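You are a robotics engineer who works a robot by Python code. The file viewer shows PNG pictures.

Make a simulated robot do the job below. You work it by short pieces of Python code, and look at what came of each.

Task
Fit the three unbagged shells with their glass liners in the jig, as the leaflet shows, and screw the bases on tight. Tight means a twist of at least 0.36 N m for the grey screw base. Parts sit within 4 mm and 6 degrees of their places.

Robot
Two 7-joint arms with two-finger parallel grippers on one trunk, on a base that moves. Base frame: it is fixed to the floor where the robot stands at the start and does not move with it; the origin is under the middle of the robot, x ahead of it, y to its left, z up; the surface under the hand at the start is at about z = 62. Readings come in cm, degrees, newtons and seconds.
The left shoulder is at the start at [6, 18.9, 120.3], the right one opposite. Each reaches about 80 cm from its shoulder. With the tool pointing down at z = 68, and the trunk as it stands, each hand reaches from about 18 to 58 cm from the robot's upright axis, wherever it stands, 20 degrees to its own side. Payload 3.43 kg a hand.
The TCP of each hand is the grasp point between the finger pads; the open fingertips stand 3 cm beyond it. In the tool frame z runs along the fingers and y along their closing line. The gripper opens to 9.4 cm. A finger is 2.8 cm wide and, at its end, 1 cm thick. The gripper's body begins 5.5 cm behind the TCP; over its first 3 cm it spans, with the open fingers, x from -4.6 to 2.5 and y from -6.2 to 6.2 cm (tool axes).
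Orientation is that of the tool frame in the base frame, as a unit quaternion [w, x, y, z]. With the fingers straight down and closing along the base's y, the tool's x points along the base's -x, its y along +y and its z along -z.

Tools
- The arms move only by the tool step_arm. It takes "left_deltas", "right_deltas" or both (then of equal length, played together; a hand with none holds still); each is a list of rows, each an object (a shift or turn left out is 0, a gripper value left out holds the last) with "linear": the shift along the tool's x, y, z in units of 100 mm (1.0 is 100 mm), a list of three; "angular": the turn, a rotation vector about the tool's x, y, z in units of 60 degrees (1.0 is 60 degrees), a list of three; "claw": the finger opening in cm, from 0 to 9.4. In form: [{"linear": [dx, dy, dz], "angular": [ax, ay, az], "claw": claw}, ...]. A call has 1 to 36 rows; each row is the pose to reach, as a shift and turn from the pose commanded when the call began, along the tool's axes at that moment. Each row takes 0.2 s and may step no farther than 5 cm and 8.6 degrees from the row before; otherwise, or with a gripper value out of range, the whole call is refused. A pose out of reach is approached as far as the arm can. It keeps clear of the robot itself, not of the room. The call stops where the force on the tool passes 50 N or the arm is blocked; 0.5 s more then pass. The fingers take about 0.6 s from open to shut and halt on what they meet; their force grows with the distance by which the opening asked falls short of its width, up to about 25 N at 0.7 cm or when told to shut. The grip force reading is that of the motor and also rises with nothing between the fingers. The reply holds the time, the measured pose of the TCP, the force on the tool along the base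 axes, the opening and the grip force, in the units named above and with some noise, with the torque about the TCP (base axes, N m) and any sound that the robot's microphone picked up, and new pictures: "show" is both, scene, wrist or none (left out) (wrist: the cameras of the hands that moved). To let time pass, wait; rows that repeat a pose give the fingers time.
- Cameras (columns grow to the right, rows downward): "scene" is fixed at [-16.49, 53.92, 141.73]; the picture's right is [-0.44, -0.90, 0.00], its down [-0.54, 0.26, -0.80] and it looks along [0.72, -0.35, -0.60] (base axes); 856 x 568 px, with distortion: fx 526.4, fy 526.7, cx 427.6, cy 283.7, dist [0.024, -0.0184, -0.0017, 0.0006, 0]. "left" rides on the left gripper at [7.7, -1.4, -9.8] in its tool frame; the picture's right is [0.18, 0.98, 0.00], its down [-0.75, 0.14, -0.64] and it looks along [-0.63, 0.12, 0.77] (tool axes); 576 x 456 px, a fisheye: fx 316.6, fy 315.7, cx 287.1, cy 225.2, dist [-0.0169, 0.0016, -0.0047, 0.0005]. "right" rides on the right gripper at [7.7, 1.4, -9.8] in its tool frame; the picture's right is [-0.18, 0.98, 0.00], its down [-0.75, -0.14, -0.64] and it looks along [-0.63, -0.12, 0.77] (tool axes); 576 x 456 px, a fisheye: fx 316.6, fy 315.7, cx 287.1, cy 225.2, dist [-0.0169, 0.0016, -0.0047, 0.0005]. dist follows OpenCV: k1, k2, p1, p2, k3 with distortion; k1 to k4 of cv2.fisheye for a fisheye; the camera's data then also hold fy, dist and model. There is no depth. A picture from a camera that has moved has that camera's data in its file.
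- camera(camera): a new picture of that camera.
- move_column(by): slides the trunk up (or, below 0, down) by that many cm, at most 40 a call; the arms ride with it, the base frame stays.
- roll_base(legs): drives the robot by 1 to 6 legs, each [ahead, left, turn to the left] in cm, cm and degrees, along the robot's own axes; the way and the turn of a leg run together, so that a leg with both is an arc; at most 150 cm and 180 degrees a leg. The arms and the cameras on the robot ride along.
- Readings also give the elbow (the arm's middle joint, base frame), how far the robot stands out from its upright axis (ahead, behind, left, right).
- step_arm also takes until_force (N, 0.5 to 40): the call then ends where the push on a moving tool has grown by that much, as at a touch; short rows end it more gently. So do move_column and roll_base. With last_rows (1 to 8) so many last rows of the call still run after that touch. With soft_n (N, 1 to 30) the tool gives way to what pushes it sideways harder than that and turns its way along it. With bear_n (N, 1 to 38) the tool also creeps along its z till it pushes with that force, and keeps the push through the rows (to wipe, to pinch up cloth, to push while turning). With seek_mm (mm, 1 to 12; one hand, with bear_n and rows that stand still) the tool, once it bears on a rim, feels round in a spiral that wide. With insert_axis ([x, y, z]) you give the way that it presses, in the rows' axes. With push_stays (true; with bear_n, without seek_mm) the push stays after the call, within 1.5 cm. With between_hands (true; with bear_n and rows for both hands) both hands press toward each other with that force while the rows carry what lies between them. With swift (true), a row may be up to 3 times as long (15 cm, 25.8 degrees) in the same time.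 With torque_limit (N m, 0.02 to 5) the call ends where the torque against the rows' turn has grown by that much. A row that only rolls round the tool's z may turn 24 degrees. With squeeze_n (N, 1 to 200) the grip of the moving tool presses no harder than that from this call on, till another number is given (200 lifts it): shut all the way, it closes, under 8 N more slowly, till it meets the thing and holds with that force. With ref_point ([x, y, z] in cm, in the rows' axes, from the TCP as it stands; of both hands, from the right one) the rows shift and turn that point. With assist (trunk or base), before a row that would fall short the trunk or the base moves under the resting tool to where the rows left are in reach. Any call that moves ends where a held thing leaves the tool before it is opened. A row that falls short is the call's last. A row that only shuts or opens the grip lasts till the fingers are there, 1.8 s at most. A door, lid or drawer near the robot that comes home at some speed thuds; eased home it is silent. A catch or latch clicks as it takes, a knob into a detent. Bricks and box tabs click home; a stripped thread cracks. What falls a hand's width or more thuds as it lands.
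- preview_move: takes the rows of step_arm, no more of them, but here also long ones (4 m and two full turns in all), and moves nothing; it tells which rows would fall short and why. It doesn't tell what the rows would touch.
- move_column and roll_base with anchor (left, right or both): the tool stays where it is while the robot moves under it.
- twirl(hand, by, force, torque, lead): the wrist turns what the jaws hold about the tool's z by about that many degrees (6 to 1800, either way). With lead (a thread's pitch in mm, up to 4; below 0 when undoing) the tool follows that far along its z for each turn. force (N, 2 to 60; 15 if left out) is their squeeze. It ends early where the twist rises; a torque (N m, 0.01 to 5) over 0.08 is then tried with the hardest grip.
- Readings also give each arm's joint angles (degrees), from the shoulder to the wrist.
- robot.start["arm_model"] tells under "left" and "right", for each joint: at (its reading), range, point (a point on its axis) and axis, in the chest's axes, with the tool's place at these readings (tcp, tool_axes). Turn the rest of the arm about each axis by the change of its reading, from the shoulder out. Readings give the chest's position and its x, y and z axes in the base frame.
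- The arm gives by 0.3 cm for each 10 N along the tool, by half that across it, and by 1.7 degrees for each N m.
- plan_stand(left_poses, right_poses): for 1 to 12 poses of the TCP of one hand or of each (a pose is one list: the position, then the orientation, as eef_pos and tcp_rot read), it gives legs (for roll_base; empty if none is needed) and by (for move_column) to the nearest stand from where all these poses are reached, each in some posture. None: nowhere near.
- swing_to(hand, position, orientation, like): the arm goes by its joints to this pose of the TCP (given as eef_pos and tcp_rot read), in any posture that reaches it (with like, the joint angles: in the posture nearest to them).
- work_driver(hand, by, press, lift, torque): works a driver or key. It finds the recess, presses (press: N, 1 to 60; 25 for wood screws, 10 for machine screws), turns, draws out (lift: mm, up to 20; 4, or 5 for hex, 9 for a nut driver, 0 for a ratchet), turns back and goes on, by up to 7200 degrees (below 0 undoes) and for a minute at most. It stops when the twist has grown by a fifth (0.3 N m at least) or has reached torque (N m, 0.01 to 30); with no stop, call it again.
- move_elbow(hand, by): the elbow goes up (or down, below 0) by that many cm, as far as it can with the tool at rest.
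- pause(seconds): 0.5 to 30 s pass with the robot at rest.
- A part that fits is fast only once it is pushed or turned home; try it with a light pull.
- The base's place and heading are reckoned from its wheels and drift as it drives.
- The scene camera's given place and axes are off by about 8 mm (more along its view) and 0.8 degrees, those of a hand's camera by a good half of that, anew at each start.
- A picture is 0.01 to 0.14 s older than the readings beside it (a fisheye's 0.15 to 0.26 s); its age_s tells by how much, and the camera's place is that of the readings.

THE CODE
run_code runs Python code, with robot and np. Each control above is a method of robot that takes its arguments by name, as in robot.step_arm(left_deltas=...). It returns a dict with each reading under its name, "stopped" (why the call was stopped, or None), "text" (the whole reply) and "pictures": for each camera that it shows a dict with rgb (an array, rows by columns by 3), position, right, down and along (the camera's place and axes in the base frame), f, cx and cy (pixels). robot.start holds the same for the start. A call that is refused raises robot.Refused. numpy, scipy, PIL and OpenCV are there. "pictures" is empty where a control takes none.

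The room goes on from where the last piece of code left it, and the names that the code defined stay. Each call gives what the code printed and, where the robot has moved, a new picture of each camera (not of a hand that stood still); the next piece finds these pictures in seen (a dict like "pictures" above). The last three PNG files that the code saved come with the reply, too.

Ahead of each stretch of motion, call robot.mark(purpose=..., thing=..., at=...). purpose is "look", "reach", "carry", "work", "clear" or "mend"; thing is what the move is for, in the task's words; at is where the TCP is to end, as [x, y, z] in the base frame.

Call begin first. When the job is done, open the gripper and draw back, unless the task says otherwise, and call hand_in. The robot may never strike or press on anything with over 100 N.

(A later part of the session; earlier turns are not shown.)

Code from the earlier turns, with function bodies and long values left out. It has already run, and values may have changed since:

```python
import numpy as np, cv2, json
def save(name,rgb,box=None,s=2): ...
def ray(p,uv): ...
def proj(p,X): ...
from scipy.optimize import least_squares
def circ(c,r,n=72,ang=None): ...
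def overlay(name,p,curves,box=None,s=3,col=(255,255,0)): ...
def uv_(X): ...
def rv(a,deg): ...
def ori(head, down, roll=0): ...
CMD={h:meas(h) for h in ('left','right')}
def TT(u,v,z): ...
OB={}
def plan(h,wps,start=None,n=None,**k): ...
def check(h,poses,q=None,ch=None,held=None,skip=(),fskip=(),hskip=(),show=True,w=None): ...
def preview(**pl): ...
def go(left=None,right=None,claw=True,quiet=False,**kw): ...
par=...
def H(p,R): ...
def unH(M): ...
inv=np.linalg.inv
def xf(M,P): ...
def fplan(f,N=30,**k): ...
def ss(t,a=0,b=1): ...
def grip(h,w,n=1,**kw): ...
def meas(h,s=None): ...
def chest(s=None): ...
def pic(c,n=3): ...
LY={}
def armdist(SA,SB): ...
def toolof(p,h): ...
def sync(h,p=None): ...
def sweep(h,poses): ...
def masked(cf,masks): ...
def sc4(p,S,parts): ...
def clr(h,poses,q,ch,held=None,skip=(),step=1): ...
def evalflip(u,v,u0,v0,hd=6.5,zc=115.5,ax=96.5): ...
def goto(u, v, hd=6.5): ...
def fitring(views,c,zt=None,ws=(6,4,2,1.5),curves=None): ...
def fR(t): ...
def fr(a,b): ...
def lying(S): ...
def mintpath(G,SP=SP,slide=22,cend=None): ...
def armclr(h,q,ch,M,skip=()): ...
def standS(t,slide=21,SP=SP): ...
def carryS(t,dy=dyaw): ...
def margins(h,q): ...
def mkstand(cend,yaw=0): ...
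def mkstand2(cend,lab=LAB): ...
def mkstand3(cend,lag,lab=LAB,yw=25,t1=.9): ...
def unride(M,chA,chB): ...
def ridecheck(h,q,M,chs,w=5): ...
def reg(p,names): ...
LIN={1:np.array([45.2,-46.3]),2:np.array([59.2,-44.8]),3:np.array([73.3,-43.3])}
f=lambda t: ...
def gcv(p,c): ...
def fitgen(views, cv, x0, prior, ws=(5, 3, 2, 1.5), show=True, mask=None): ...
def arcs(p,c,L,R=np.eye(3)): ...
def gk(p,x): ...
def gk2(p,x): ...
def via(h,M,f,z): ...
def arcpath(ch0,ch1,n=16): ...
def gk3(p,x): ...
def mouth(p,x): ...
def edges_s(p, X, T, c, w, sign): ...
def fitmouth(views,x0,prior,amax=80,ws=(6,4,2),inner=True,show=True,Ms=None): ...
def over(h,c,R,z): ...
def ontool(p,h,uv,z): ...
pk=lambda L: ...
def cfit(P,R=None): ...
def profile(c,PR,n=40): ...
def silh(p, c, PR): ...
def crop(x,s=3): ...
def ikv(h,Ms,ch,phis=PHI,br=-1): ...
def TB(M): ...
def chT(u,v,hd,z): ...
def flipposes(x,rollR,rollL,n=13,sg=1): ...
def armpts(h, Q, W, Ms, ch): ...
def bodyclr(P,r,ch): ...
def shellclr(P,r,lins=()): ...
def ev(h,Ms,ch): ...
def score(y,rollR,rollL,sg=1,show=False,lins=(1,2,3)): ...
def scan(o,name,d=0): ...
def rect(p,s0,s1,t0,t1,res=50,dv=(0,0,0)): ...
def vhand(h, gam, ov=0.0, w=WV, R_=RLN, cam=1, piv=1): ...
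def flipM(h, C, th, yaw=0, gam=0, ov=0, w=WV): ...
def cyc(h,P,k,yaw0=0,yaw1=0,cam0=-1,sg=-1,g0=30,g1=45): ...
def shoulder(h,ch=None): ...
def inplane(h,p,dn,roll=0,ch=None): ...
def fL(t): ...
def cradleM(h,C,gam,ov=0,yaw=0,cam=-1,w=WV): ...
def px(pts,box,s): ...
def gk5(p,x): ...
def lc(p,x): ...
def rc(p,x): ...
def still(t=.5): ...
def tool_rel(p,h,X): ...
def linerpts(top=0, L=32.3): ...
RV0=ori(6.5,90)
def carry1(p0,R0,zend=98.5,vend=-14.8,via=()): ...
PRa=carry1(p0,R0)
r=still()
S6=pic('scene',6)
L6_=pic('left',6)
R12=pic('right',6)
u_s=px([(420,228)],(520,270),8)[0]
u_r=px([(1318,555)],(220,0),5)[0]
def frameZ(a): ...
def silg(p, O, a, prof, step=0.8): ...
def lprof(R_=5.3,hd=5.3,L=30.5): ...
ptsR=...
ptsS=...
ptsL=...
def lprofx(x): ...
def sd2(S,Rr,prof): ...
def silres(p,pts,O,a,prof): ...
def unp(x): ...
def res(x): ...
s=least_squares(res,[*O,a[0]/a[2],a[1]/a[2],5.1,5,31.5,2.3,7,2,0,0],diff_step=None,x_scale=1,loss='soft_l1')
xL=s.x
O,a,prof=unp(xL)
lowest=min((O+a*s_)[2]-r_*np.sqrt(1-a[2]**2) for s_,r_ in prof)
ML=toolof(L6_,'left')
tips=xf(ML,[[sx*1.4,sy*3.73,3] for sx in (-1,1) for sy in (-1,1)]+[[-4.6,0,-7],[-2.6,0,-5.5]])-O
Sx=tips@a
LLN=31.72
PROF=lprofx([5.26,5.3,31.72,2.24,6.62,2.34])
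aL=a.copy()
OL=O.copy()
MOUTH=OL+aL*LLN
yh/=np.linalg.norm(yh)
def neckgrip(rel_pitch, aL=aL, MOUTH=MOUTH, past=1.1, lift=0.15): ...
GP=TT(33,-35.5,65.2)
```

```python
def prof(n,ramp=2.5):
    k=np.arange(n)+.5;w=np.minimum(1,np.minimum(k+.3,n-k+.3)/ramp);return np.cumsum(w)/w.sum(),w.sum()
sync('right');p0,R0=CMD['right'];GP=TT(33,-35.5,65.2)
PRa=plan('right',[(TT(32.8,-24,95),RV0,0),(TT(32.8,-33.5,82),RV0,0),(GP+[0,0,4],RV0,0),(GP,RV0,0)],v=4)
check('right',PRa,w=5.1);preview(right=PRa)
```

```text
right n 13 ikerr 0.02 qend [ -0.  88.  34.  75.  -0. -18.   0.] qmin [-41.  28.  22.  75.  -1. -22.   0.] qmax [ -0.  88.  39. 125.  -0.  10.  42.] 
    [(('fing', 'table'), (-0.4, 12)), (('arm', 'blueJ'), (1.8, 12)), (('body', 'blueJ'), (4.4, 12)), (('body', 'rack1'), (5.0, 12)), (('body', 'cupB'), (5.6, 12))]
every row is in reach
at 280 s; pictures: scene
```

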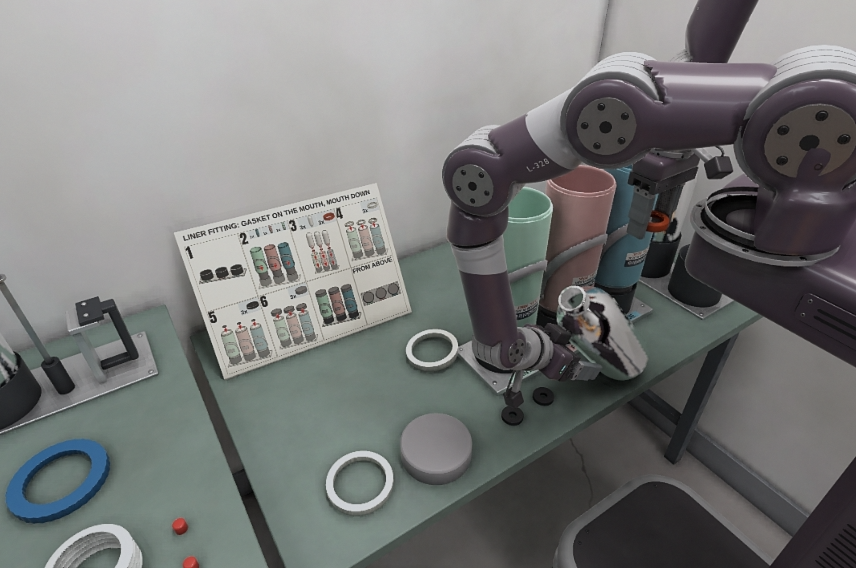

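```python
PRa=plan('right',[(TT(32.8,-24,95),RV0,0),(TT(32.8,-33.5,82),RV0,0),(GP+[0,0,4],RV0,0),(GP,RV0,0)],v=3.2)
robot.mark(purpose='mend',thing='orange gasket (set down to free the hand)',at=[float(x) for x in GP])
r=go(right=PRa+PRa[-1:],claw=False);print(r['left_wrist_force'],r['left_eef_pos'],r['chest position'])
r=grip('right',6.4)
```

```text
t 283.8 stopped: None
  right [36.7, -31.96, 64.89] F [1.1, 0.0, 0.3] T [0.02, 0.0, -0.04] w 5.0 g 25.2 q [-0.3, 88.2, 36.4, 72.7, -0.7, -17.4, 0.7]
  | right joints allow a turn about the tool's z of: [170.0, -170.0]
[0.4, 2.2, 0.1] [33.66, 1.51, 74.1] [6.81, -16.11, 123.83]
t 284.4 stopped: None
  right [36.72, -31.97, 65.07] F [0.4, 0.4, -0.2] T [-0.02, 0.01, 0.01] w 6.36 g 0.1 q [-0.5, 88.2, 36.4, 72.6, -0.3, -17.2, 0.6]
  | right joints allow a turn about the tool's z of: [170.0, -170.0]
at 284 s; pictures: scene, right
```

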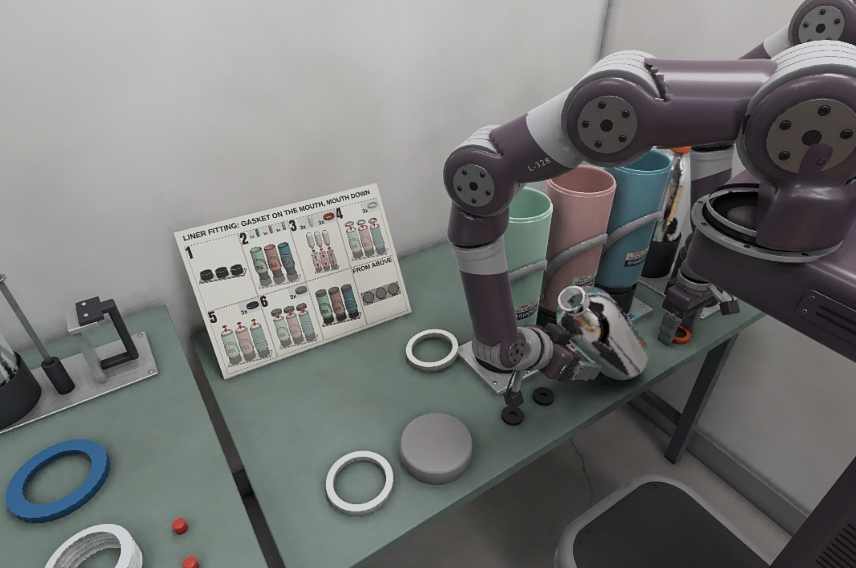

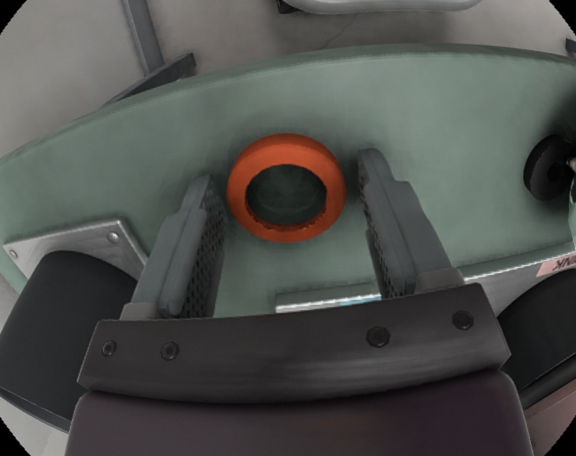

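```python
R13=pic('right',8);g=(np.clip(R13['rgb']/255.,0,1)**.6*255).astype(np.uint8);save('a.png',g,(496,100,576,260),7)
X=[OL,OL-aL*1,OL-aL*2];print(proj(R13,np.array(X)))
overlay('b.png',dict(R13,rgb=g),[np.array(X),circ((par['p3x'],par['p3y'],62.6),2.1,36),silg(R13,OL,aL,PROF[:20],.2)[0]],box=(496,100,576,260),s=7)
```

```text
[[565.91407328 157.92447596]
 [551.48221383 151.1283746 ]
 [536.9419964  144.65548348]]
at 284 s; pictures: a.png, b.png
```

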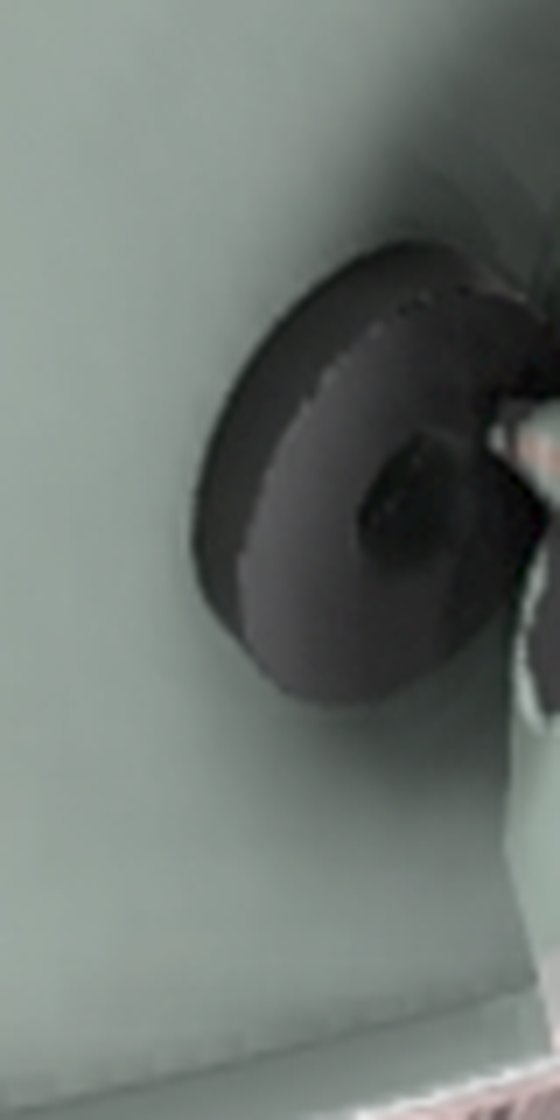

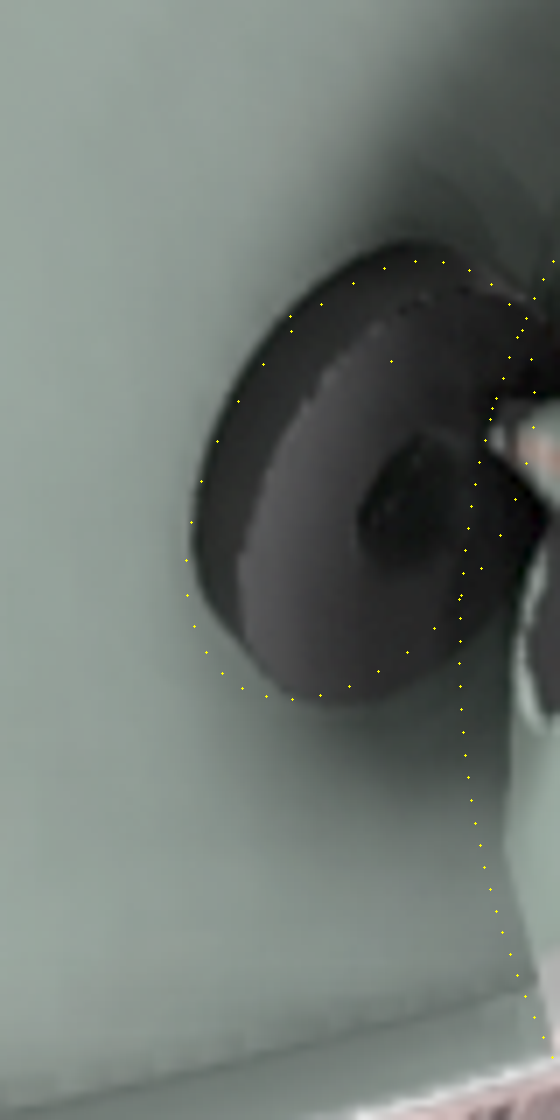

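```python
sync('right');p0,R0=CMD['right'];GP2=p0[:2].copy()
MN,h_=neckgrip(30,past=.7);pN,RN=unH(MN);ppre=pN-RN[:,2]*5.5
PRa=plan('right',[(p0+[0,0,5],R0,6.4),(TT(32.5,-31,84),ori(6.5+15,80),6.4),(TT(33,-18,95),ori(6.5+50,68),6.4),(ppre,RN,6.4)],v=4,w=7)
q=check('right',PRa);preview(right=PRa)
SL=sweep('left',[(*meas('left'),7.5)]*len(PRa));print(armdist(sweep('right',PRa),SL))
print(armdist(sweep('right',PRa+[(pN,RN,6.4)])[-1:],SL))
```

```text
right n 18 ikerr 0.01 qend [-49.  45.  16. 110. -57. -16.  18.] qmin [-49.  26.  16.  75. -57. -36.  -6.] qmax [ -1.  86.  47. 125.  -0. -16.  18.] 
    [(('fing', 'table'), (0.7, 0)), (('arm', 'blueJ'), (2.2, 0)), (('fing', 'leanN'), (2.8, 17)), (('body', 'mintJ'), (3.5, 17)), (('fing', 'mintJ'), (4.0, 17))]
every row is in reach
9.282946861196434
4.046764817922002
at 284 s; pictures: scene
```

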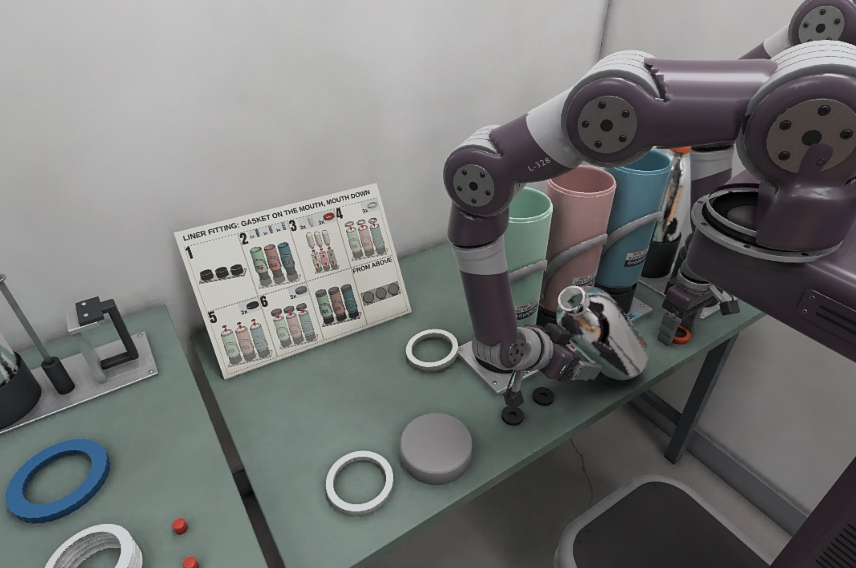

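```python
robot.mark(purpose='mend',thing='glass liner 1 (take it by the neck)',at=[float(x) for x in pN])
r=go(right=PRa);r=still();print(r['left_mean force'],r['right_mean force'])
R14=pic('right',5);S7=pic('scene',5);Rm=frameZ(aL);Rm[:,0]=np.cross(Rm[:,1],Rm[:,2])
mc=lambda c:np.vstack([circ((0,0,0),2.2,48)@Rm.T+c,circ((0,0,-2.24),2.2,24)@Rm.T+c])
overlay('a.png',R14,[mc(MOUTH),silg(R14,OL,aL,PROF[15:],.4)[0]],box=(150,0,430,260),s=4);overlay('b.png',S7,[mc(MOUTH)],box=(530,200,680,350),s=6)
```

```text
t 288.6 stopped: None
  right [34.24, 0.72, 94.24] F [-0.1, 0.5, 0.3] T [-0.02, 0.01, -0.01] w 6.36 g 0.0 q [-48.4, 44.2, 17.6, 110.2, -56.0, -16.0, 17.7]
  | right joints allow a turn about the tool's z of: [160.0, -270.0]
[0.5, 0.94, -1.01] [-0.18, -0.36, 0.62]
at 289 s; pictures: scene, right, a.png, b.png
```

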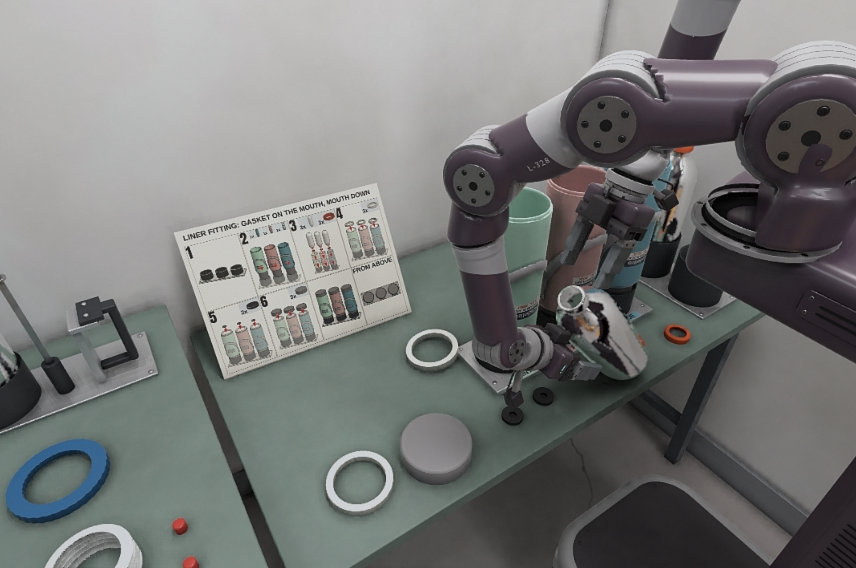

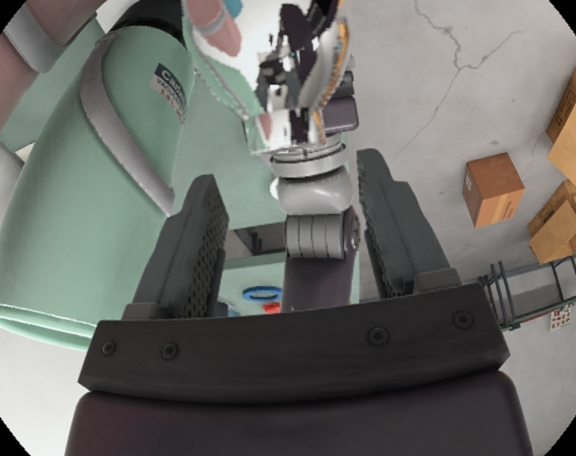

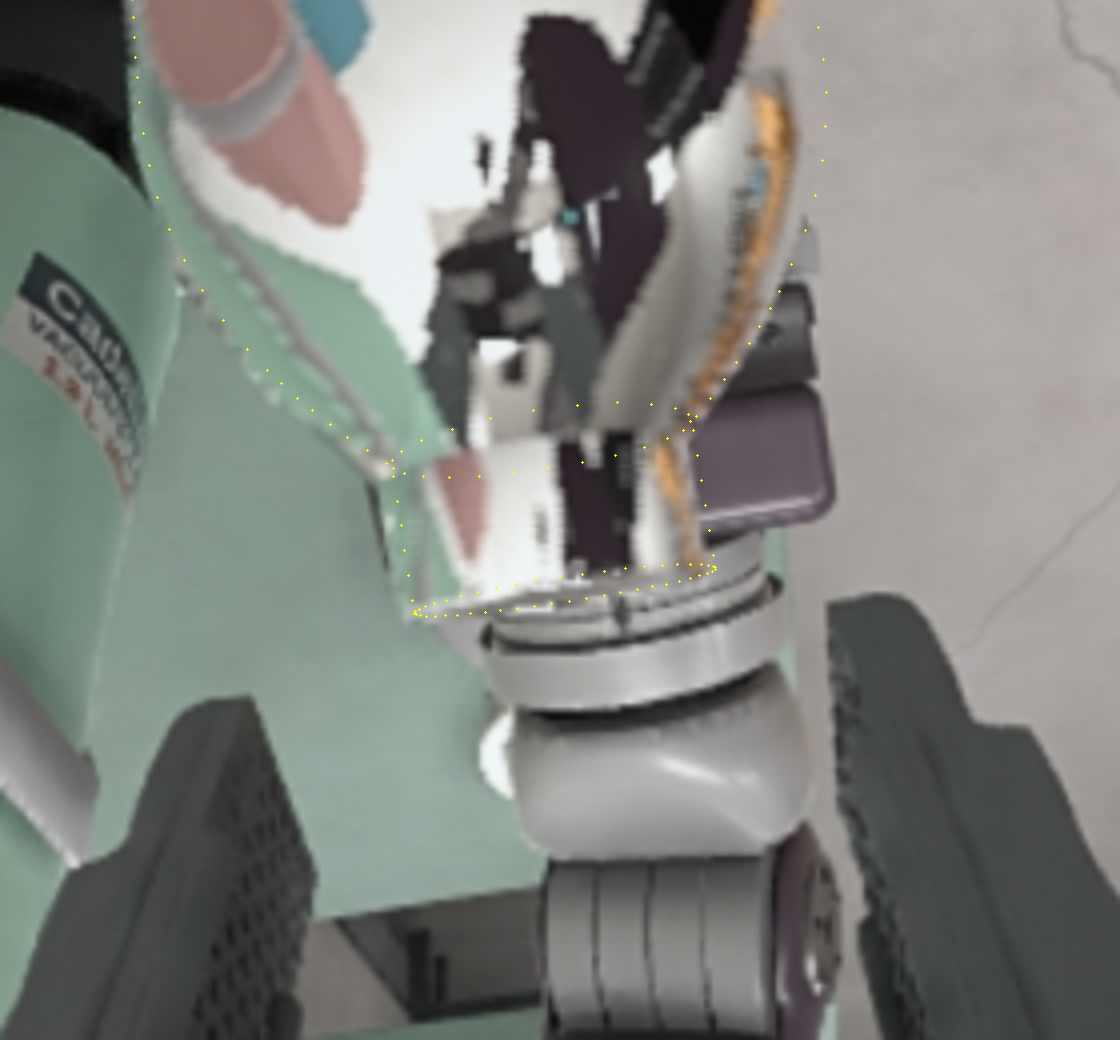

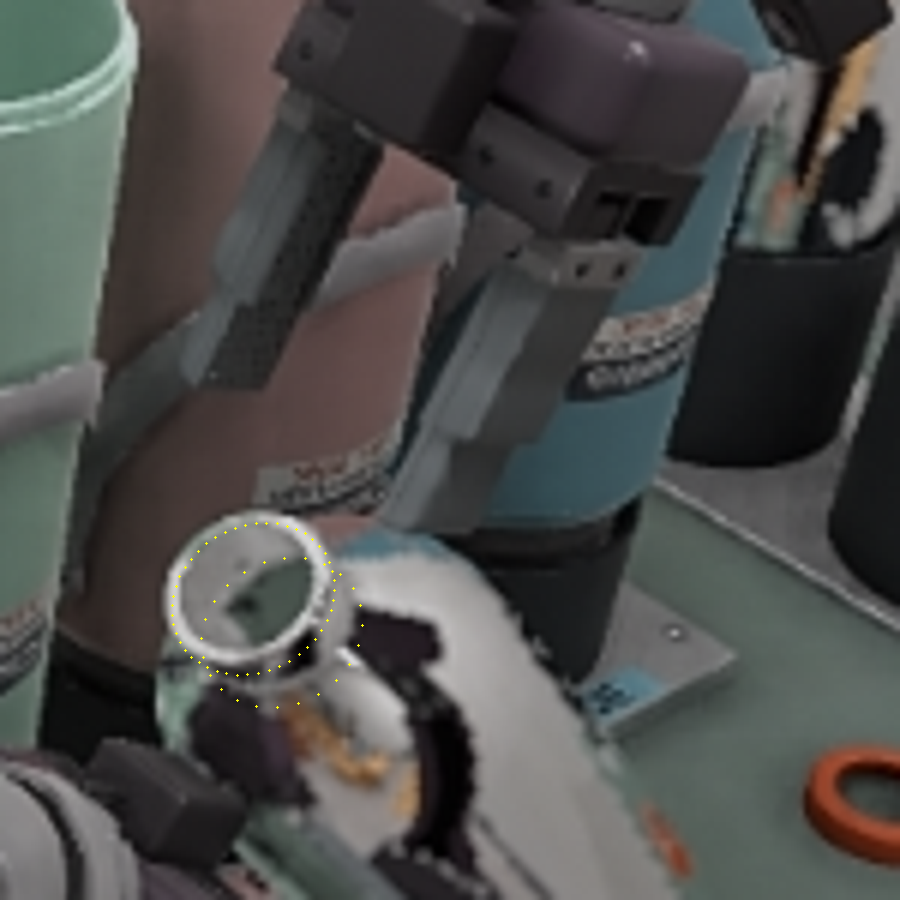

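```python
err=toolof(R14,'right')[:3,3]-meas('right')[0];print(err.round(2),(meas('right')[0]-CMD['right'][0]).round(2))
pN2=pN-RN[:,1]*.12
r=go(right=plan('right',[(pN2-RN[:,2]*2.5,RN,6.2),(pN2,RN,5.9)],v=1.6)+[(pN2,RN,5.9)]);r=still()
R15=pic('right',4);overlay('a.png',R15,[mc(MOUTH-RN[:,1]*.12)],box=(170,60,410,300),s=4);print(r['left_mean force'],r['right_mean force'])
```

```text
[ 0.02 -0.08  0.2 ] [ 0.11 -0.01  0.16]
t 291.6 stopped: None
  right [34.09, 2.77, 89.1] F [-0.2, -0.3, 0.0] T [0.03, 0.0, 0.0] w 5.86 g 0.0 q [-50.2, 53.1, 20.2, 100.0, -50.7, -16.7, 13.9]
  | right joints allow a turn about the tool's z of: [160.0, -270.0]
[-0.32, 0.81, -0.46] [0.14, 0.35, 0.11]
at 292 s; pictures: scene, right, a.png
```

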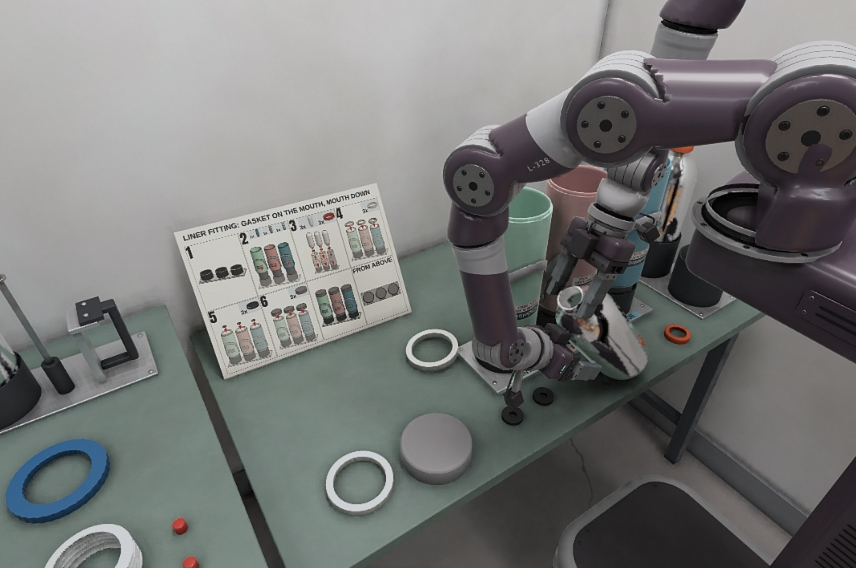

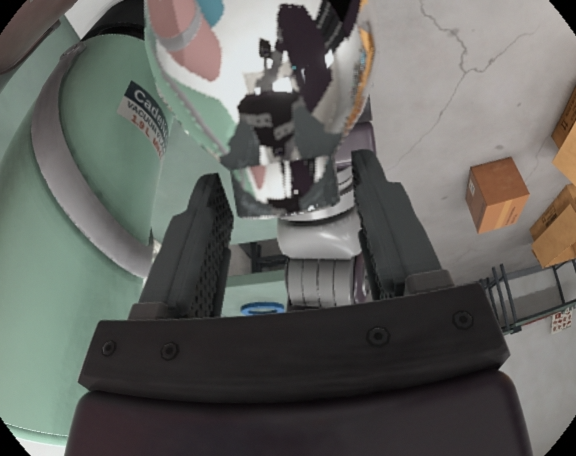

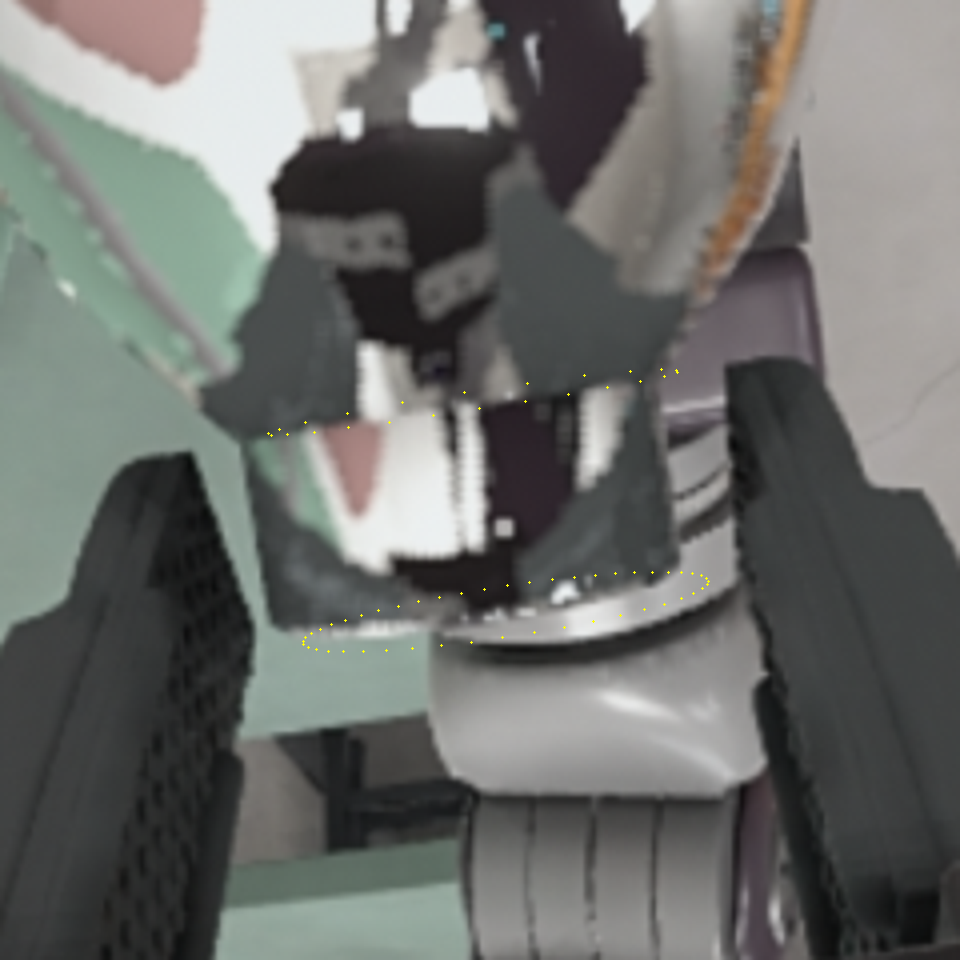

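```python
pN3=pN2-RN[:,1]*.17+RN[:,2]*.15
r=go(right=[(pN3,RN,5.5),(pN3,RN,5.0),(pN3,RN,4.6)],quiet=True);r=grip('right',0);r=still();print(r['left_mean force'],r['right_mean force'],r['right_torque'])
R16=pic('right',4);save('a.png',R16['rgb'],(170,60,410,300),4)
```

```text
t 293.9 stopped: None
  right [34.3, 2.79, 88.78] F [-0.6, 1.0, 0.6] T [0.11, 0.08, -0.07] w 4.44 g 24.8 q [-50.0, 53.5, 20.1, 99.6, -50.7, -16.8, 14.0]
  | right joints allow a turn about the tool's z of: [160.0, -270.0]
[-0.15, -0.15, 0.11] [-0.32, 0.87, 0.34] [0.09, 0.1, -0.07]
at 294 s; pictures: scene, right, a.png
```

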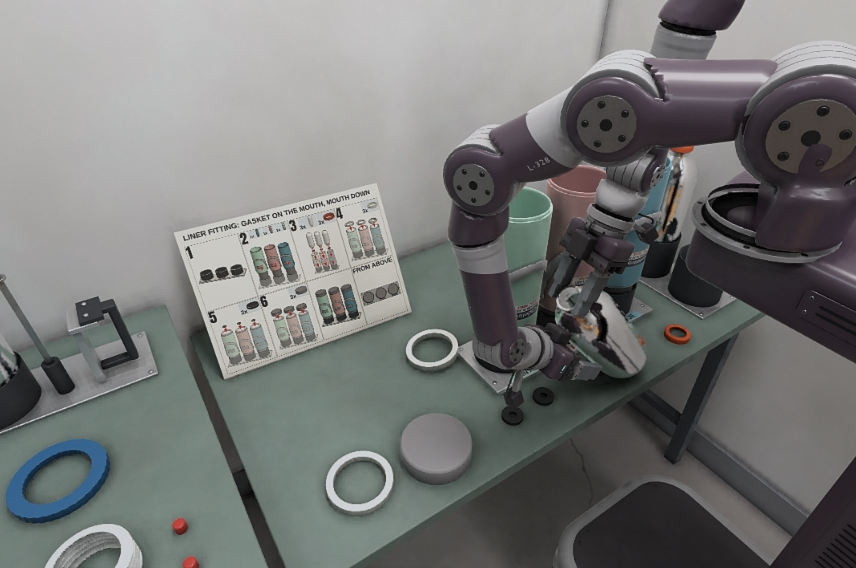

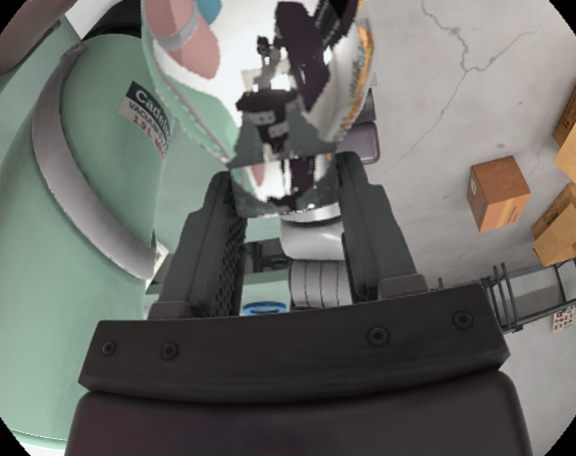

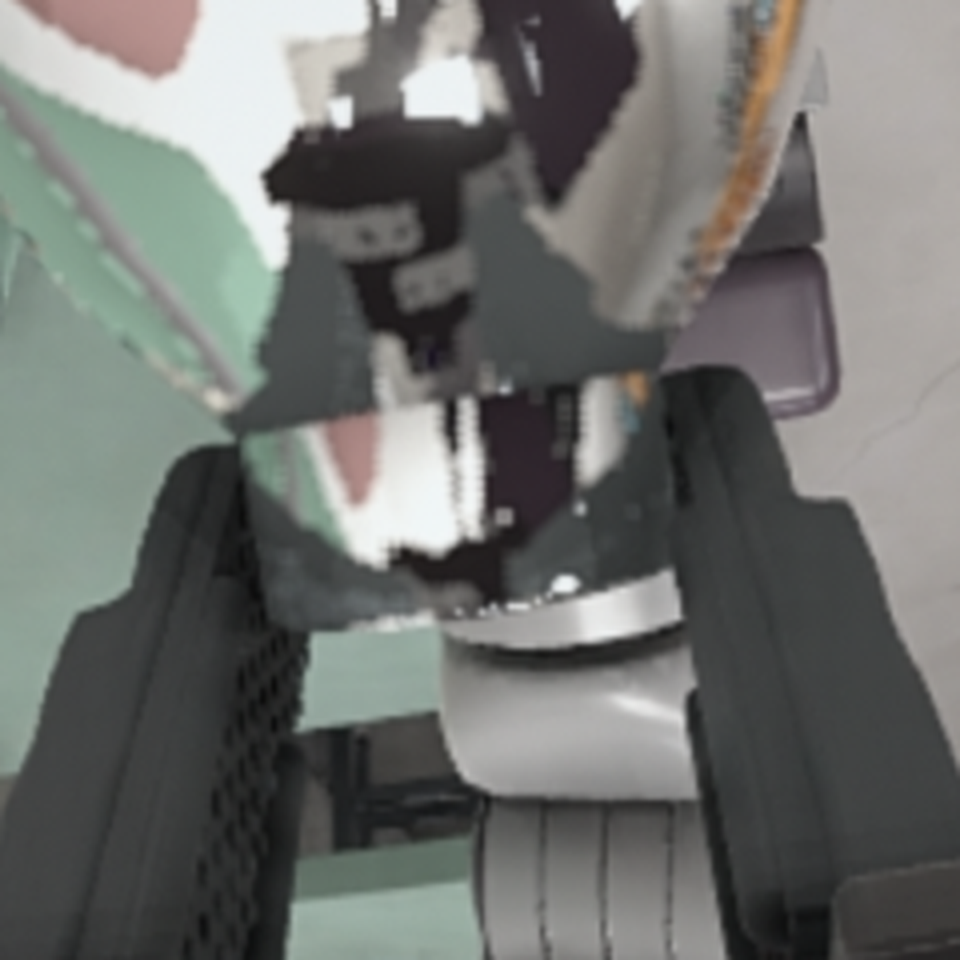

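```python
M0=H(*CMD['right']);Cc=OL+aL*5.39;tilt=np.degrees(np.arccos(aL[2]));ax=np.cross(aL,[0,0,1.]);ax/=np.linalg.norm(ax)
def fE(t):
    T=H(Cc+[0,0,.25*ss(t,0,.3)+2.3*ss(t,.3,1)],rv(ax,tilt*t))@H(-Cc,np.eye(3));return (*unH(T@M0),0)
PRa=fplan(fE,20,v=1.8,w=3.5);LY.clear()
HLn=xf(inv(M0),linerpts(0,31.7)@(Rm@np.diag([1,-1,-1])).T+MOUTH)
check('right',PRa,held=HLn,w=4.5);preview(right=PRa)
robot.mark(purpose='mend',thing='glass liner 1 (stand it upright)',at=[float(x) for x in PRa[-1][0]])
r=go(right=PRa,claw=False);r=still();print(r['left_mean force'],r['right_mean force'],r['right_torque'])
R17=pic('right',4);L7_=pic('left',6);S8=pic('scene',5)
save('a.png',R17['rgb'],(170,60,410,300),4);save('b.png',L7_['rgb'][::-1,::-1],(190,140,390,340),5)
```

```text
right n 13 ikerr 0.01 qend [ -1.  44.  40. 115. -77. -63. -21.] qmin [-49.  40.  21. 100. -77. -63. -21.] qmax [ -1.  52.  40. 116. -45. -18.  12.] 
    [(('held', 'table'), (-0.7, 0)), (('body', 'mintJ'), (2.3, 0)), (('body', 'pinkJ'), (2.9, 6)), (('held', 'pinkJ'), (3.4, 8)), (('body', 'blueJ'), (3.9, 12))]
every row is in reach
t 297.4 stopped: None
  right [35.14, -14.09, 96.41] F [-0.2, 0.4, -4.2] T [-0.05, 0.01, 0.0] w 4.41 g 24.8 q [-1.0, 45.5, 39.2, 114.7, -76.2, -62.8, -22.1]
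  | right joints allow a turn about the tool's z of: [200.0, -170.0]
[-0.31, 0.17, -0.15] [-0.36, -0.15, -3.94] [-0.08, -0.01, 0.01]
at 298 s; pictures: scene, right, a.png, b.png
```

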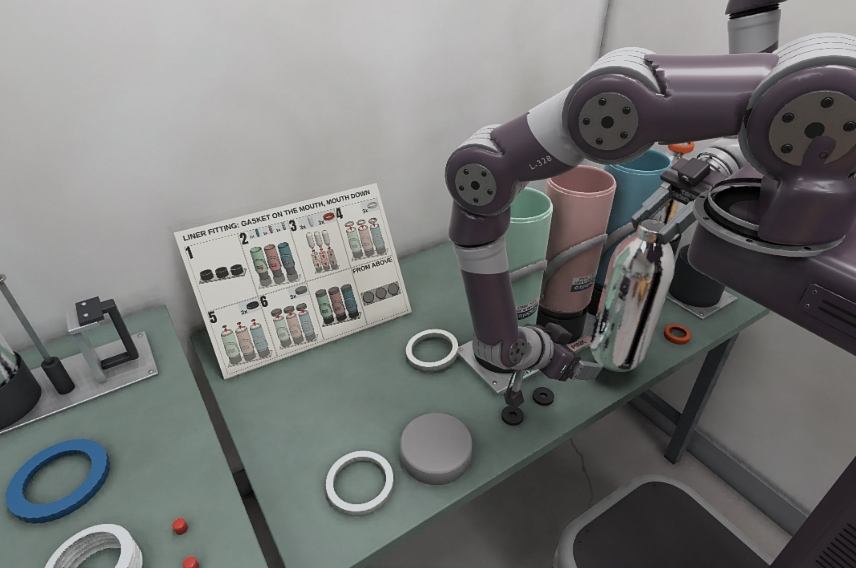

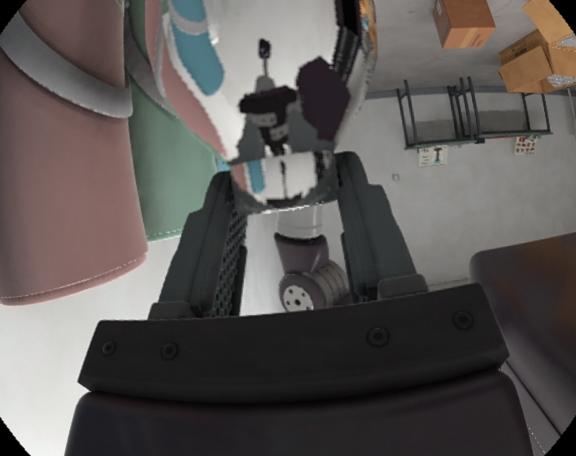

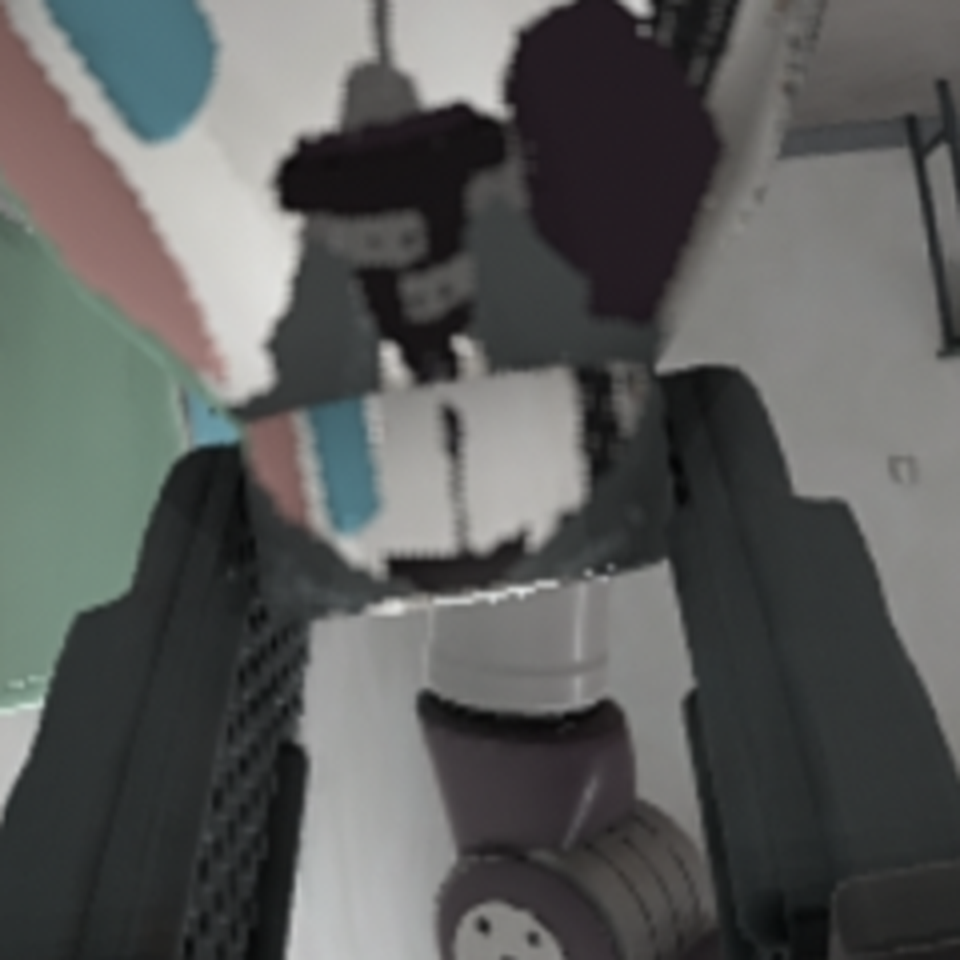

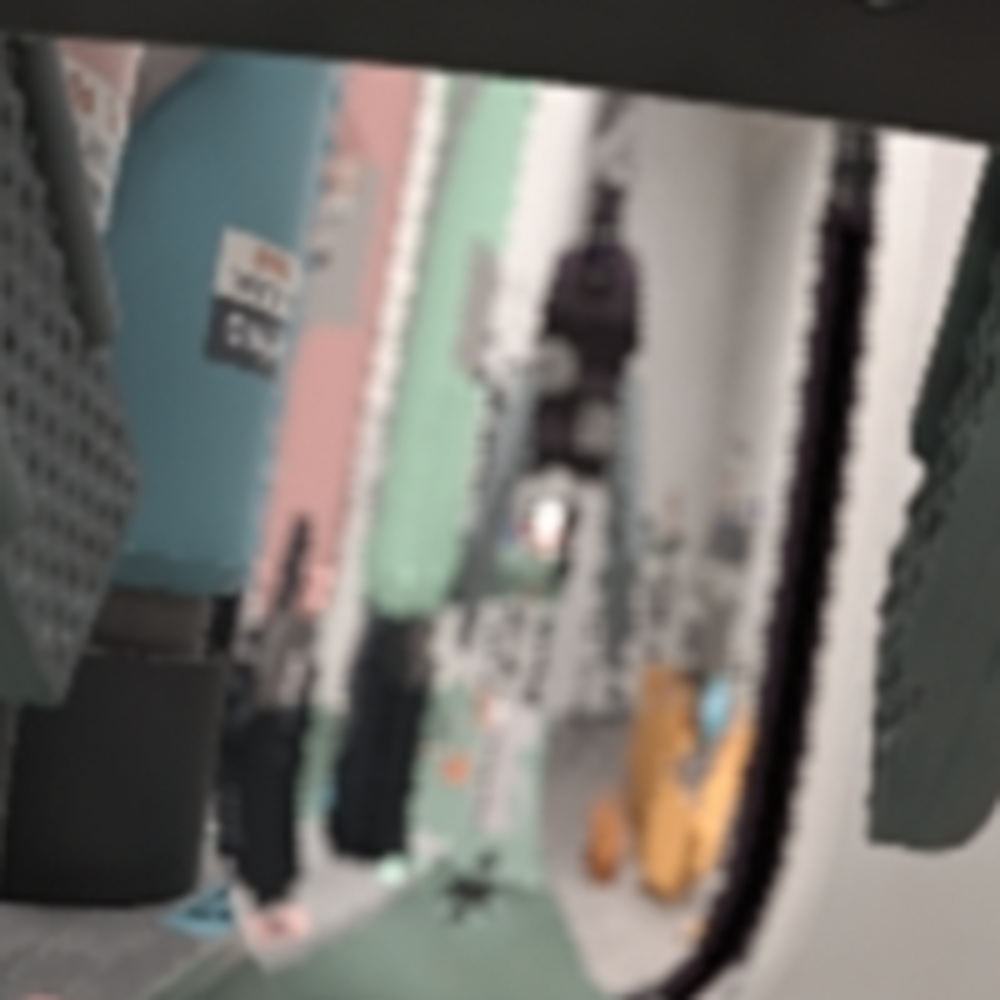

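```python
g=(np.clip(L7_['rgb']/255.,0,1)**.8*255).astype(np.uint8);save('a.png',g,(200,60,380,200),7);save('b.png',S8['rgb'],(570,200,700,390),6)
```

```text
at 298 s; pictures: a.png, b.png
```

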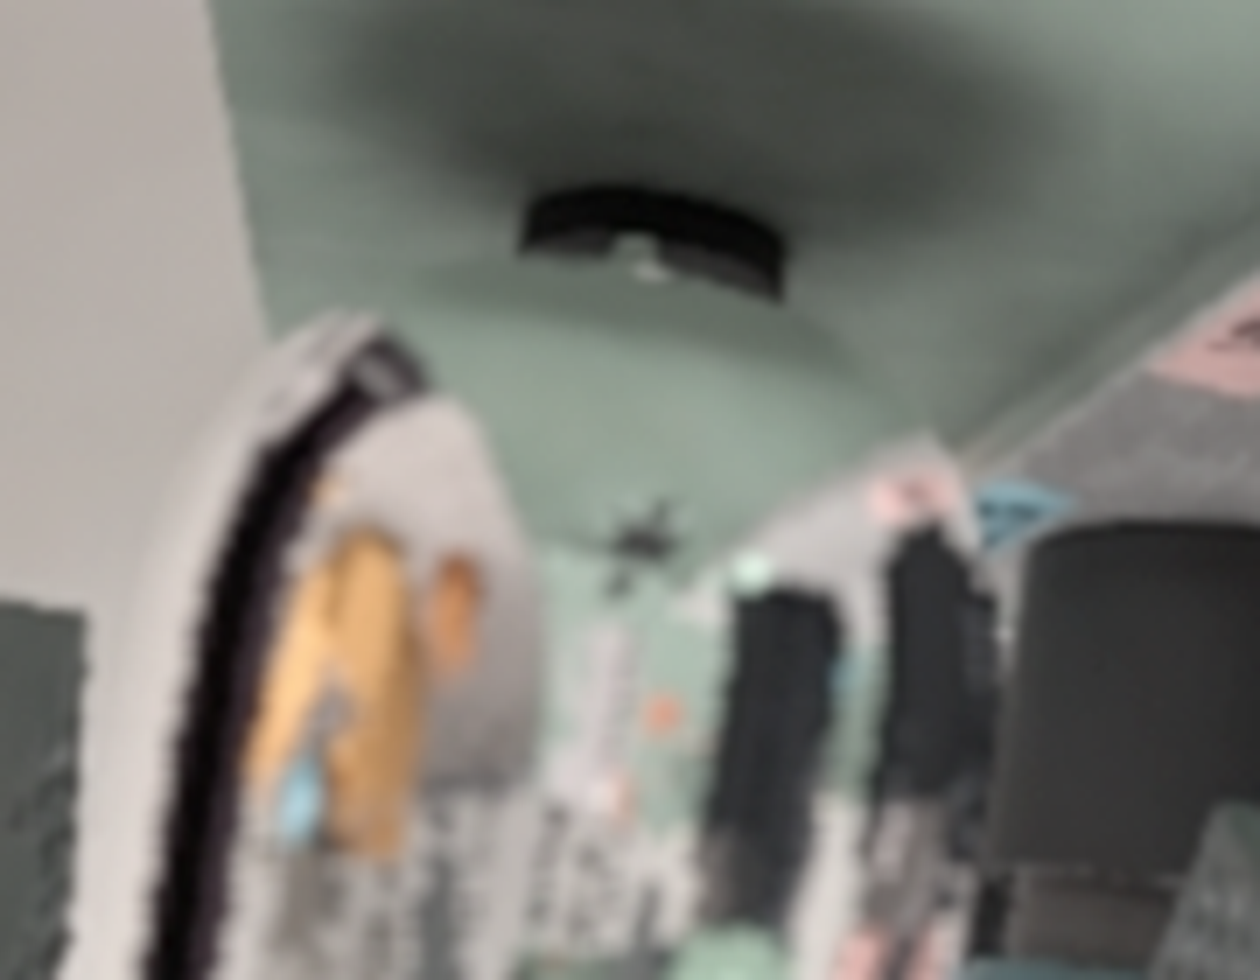

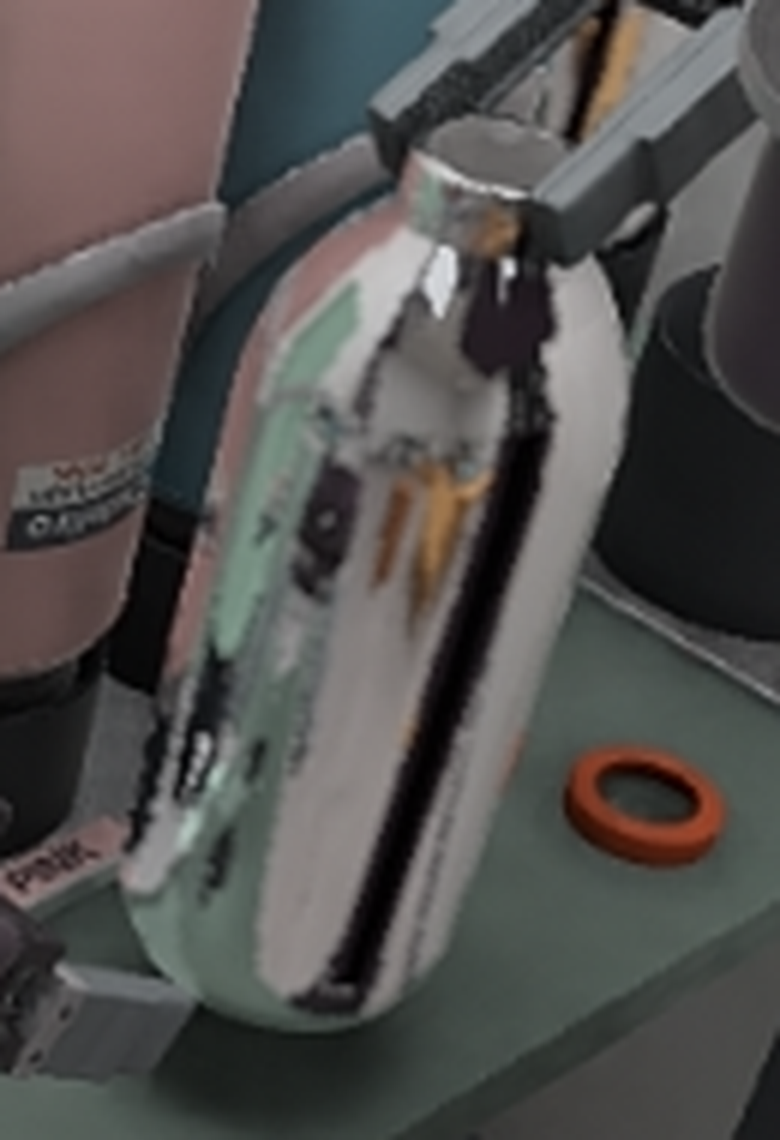

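```python
pL=px([(140,600),(185,480),(235,395),(290,335),(345,305),(420,270),(520,254),(700,272),(780,302),(850,355),(930,435),(975,510),(1000,620),(1000,750),(988,900)],(200,60),7);pipL=px([(635,232)],(200,60),7)[0]
pS=px([(330,228),(270,290),(232,400),(205,520),(165,680),(122,860),(128,920),(170,990),(250,1030),(330,1030),(400,1000),(447,950),(490,840),(540,700),(590,550),(625,430),(630,360),(610,290)],(570,200),6);mS=px([(487,155)],(570,200),6)[0]
pR=px([(15,210),(100,295),(180,370),(252,470),(270,570),(672,480),(668,400),(690,270),(760,150),(815,40)],(170,60),4);mR=px([(480,592)],(170,60),4)[0]
def lprof2(hd,pip=.65,ex=2.,R_=5.26,L=31.72):
    t=np.radians(np.linspace(88,0,18));u=np.linspace(0,1,14)
    return np.vstack([np.c_[pip+hd*(1-np.sin(t)**(2/ex)),R_*np.cos(t)**(2/ex)],np.c_[L-2.24-6.62+6.62*u,2.2+(R_-2.2)*(1-u**2.34)],[[L,2.2]]])
def silres2(p,pts,O,a,pf): return silres(p,pts,O+a*pf[0,0],a,pf-[pf[0,0],0])
def res2(x):
    a=np.array([x[3],x[4],1.]);a/=np.linalg.norm(a);O=x[:3];pf=lprof2(x[5],x[6],x[7],x[10],x[11]);Sx=dict(S8);Sx['position']=S8['position']+x[8]*S8['right']+x[9]*S8['down'];m=O+a*x[11]
    return np.r_[silres2(L7_,pL,O,a,pf)/.06,silres2(Sx,pS,O,a,pf)/.1,silres2(R17,pR[:5],O,a,pf)/.1,(proj(L7_,O)-pipL)/.7,(proj(Sx,m)-mS)/.6,(proj(R17,m)-mR)/2,(x[8]-0)/.2,(x[9]-.3)/.2,(x[7]-2)/.3,(x[10]-5.26)/.05,(x[11]-31.7)/.4]
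s=least_squares(res2,[*TT(33,-16,64.3),0,0,4.3,.6,2,0,.3,5.26,31.7],loss='soft_l1');x2=s.x;print(x2.round(3),s.cost,np.sqrt(np.diag(np.linalg.inv(s.jac.T@s.jac))).round(2));print(s.fun.round(1))
a2=np.array([x2[3],x2[4],1.]);a2/=np.linalg.norm(a2);O2=x2[:3];print('pip',uv_(O2),O2[2],'mouth',uv_(O2+a2*x2[11]),(O2+a2*x2[11])[2],'tilt',np.degrees(np.arccos(a2[2])))
```

```text
[ 35.018 -11.834  63.786   0.001  -0.006   5.752   0.742   2.311  -0.158
   0.208   5.234  32.177] 14.576927477555728 [0.08 0.3  0.13 0.   0.01 0.61 0.12 0.22 0.15 0.07 0.04 0.14]
[-0.7 -0.9  0.1  0.9 -0.2  0.2 -0.3  0.1  0.2 -1.3 -0.4  0.5  0.1 -0.
  1.8  1.3  0.8 -1.2 -1.9 -1.8 -0.6  0.6  1.9  0.7 -0.7 -0.8 -0.2  0.1
  0.6  0.3 -0.4  0.4  0.7  0.1 -0.8 -0.3  0.2  0.1  1.3  0.3  3.5 -0.4
 -0.3 -0.2 -0.8 -0.5  1.  -0.5  1.2]
pip [ 33.5 -15.7] 63.785963007796546 mouth [ 33.5 -15.9] 95.96194911975725 tilt 0.33433764272633854
at 298 s; pictures: none, as the robot has not moved
```

```python
M1=O2+a2*x2[11];cL=M1[:2].copy();print(M1,xf(H(*meas('right')),[xf(inv(M0),[MOUTH])[0]]))
def Rsh(d): return 2.2+3.06*(1-np.clip(1-(d-2.24)/6.62,0,1)**2.34)
print([(d,round(Rsh(d),2),round(np.degrees(np.arctan((Rsh(d+.05)-Rsh(d-.05))/.1)))) for d in (4,4.5,5,5.25,5.5,5.75,6)])
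zm=M1[2]-1.8;RS=ori(6.5-90,0);pS_=np.r_[cL,zm-5.25+1.4]-RS[:,2]*1.3;print(pS_)
OB['park']=[(*cL,5.3,62,88),(*cL,4.0,88,91),(*cL,2.3,91,96)]
sync('left');PLa=plan('left',[(pS_-RS[:,2]*9+[0,0,-6],ori(6.5-90,15),9.4),(pS_-RS[:,2]*7+[0,0,1.2],RS,9.4)],v=3.6)
q=check('left',PLa);check('left',[(pS_,RS,9.4)],q=q,fskip=('park',));preview(left=PLa+[(pS_+[0,0,1.2],RS,9.4),(pS_,RS,9.4)])
print(armdist(sweep('left',PLa+[(pS_,RS,9.4)]),sweep('right',[(*CMD['right'],4.4)]*(len(PLa)+1))))
```

```text
[ 35.05564215 -12.01794613  95.96194912] [[ 34.63055102 -12.61183365  95.96949957]]
[(4, np.float64(3.78), 36), (4.5, np.float64(4.11), 32), (5, np.float64(4.39), 28), (5.25, np.float64(4.52), 26), (5.5, np.float64(4.63), 24), (5.75, np.float64(4.74), 21), (6, np.float64(4.83), 19)]
[ 34.90847797 -10.72630271  90.31194912]
left n 8 ikerr 0.01 qend [  25.   86.   18.   94. -114.  -82.  -17.] qmin [  25.   86.   16.   81. -114.  -82.  -17.] qmax [  29.   96.   18.   94. -110.  -51.  -15.] 
    [(('fing', 'mintJ'), (1.8, 4)), (('body', 'mintJ'), (2.0, 4)), (('fing', 'park'), (2.3, 6)), (('fing', 'pinkJ'), (4.1, 6)), (('arm', 'mintJ'), (5.4, 5))]
left n 1 ikerr 0.00 qend [ 10.  88.  20.  94. -99. -86. -22.] qmin [ 10.  88.  20.  94. -99. -86. -22.] qmax [ 10.  88.  20.  94. -99. -86. -22.] 
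    [(('body', 'park'), (1.5, 0)), (('fing', 'pinkJ'), (2.0, 0)), (('body', 'mintJ'), (2.5, 0)), (('arm', 'mintJ'), (3.0, 0)), (('body', 'pinkJ'), (4.0, 0))]
every row is in reach
2.616954344354129
at 298 s; pictures: scene
```

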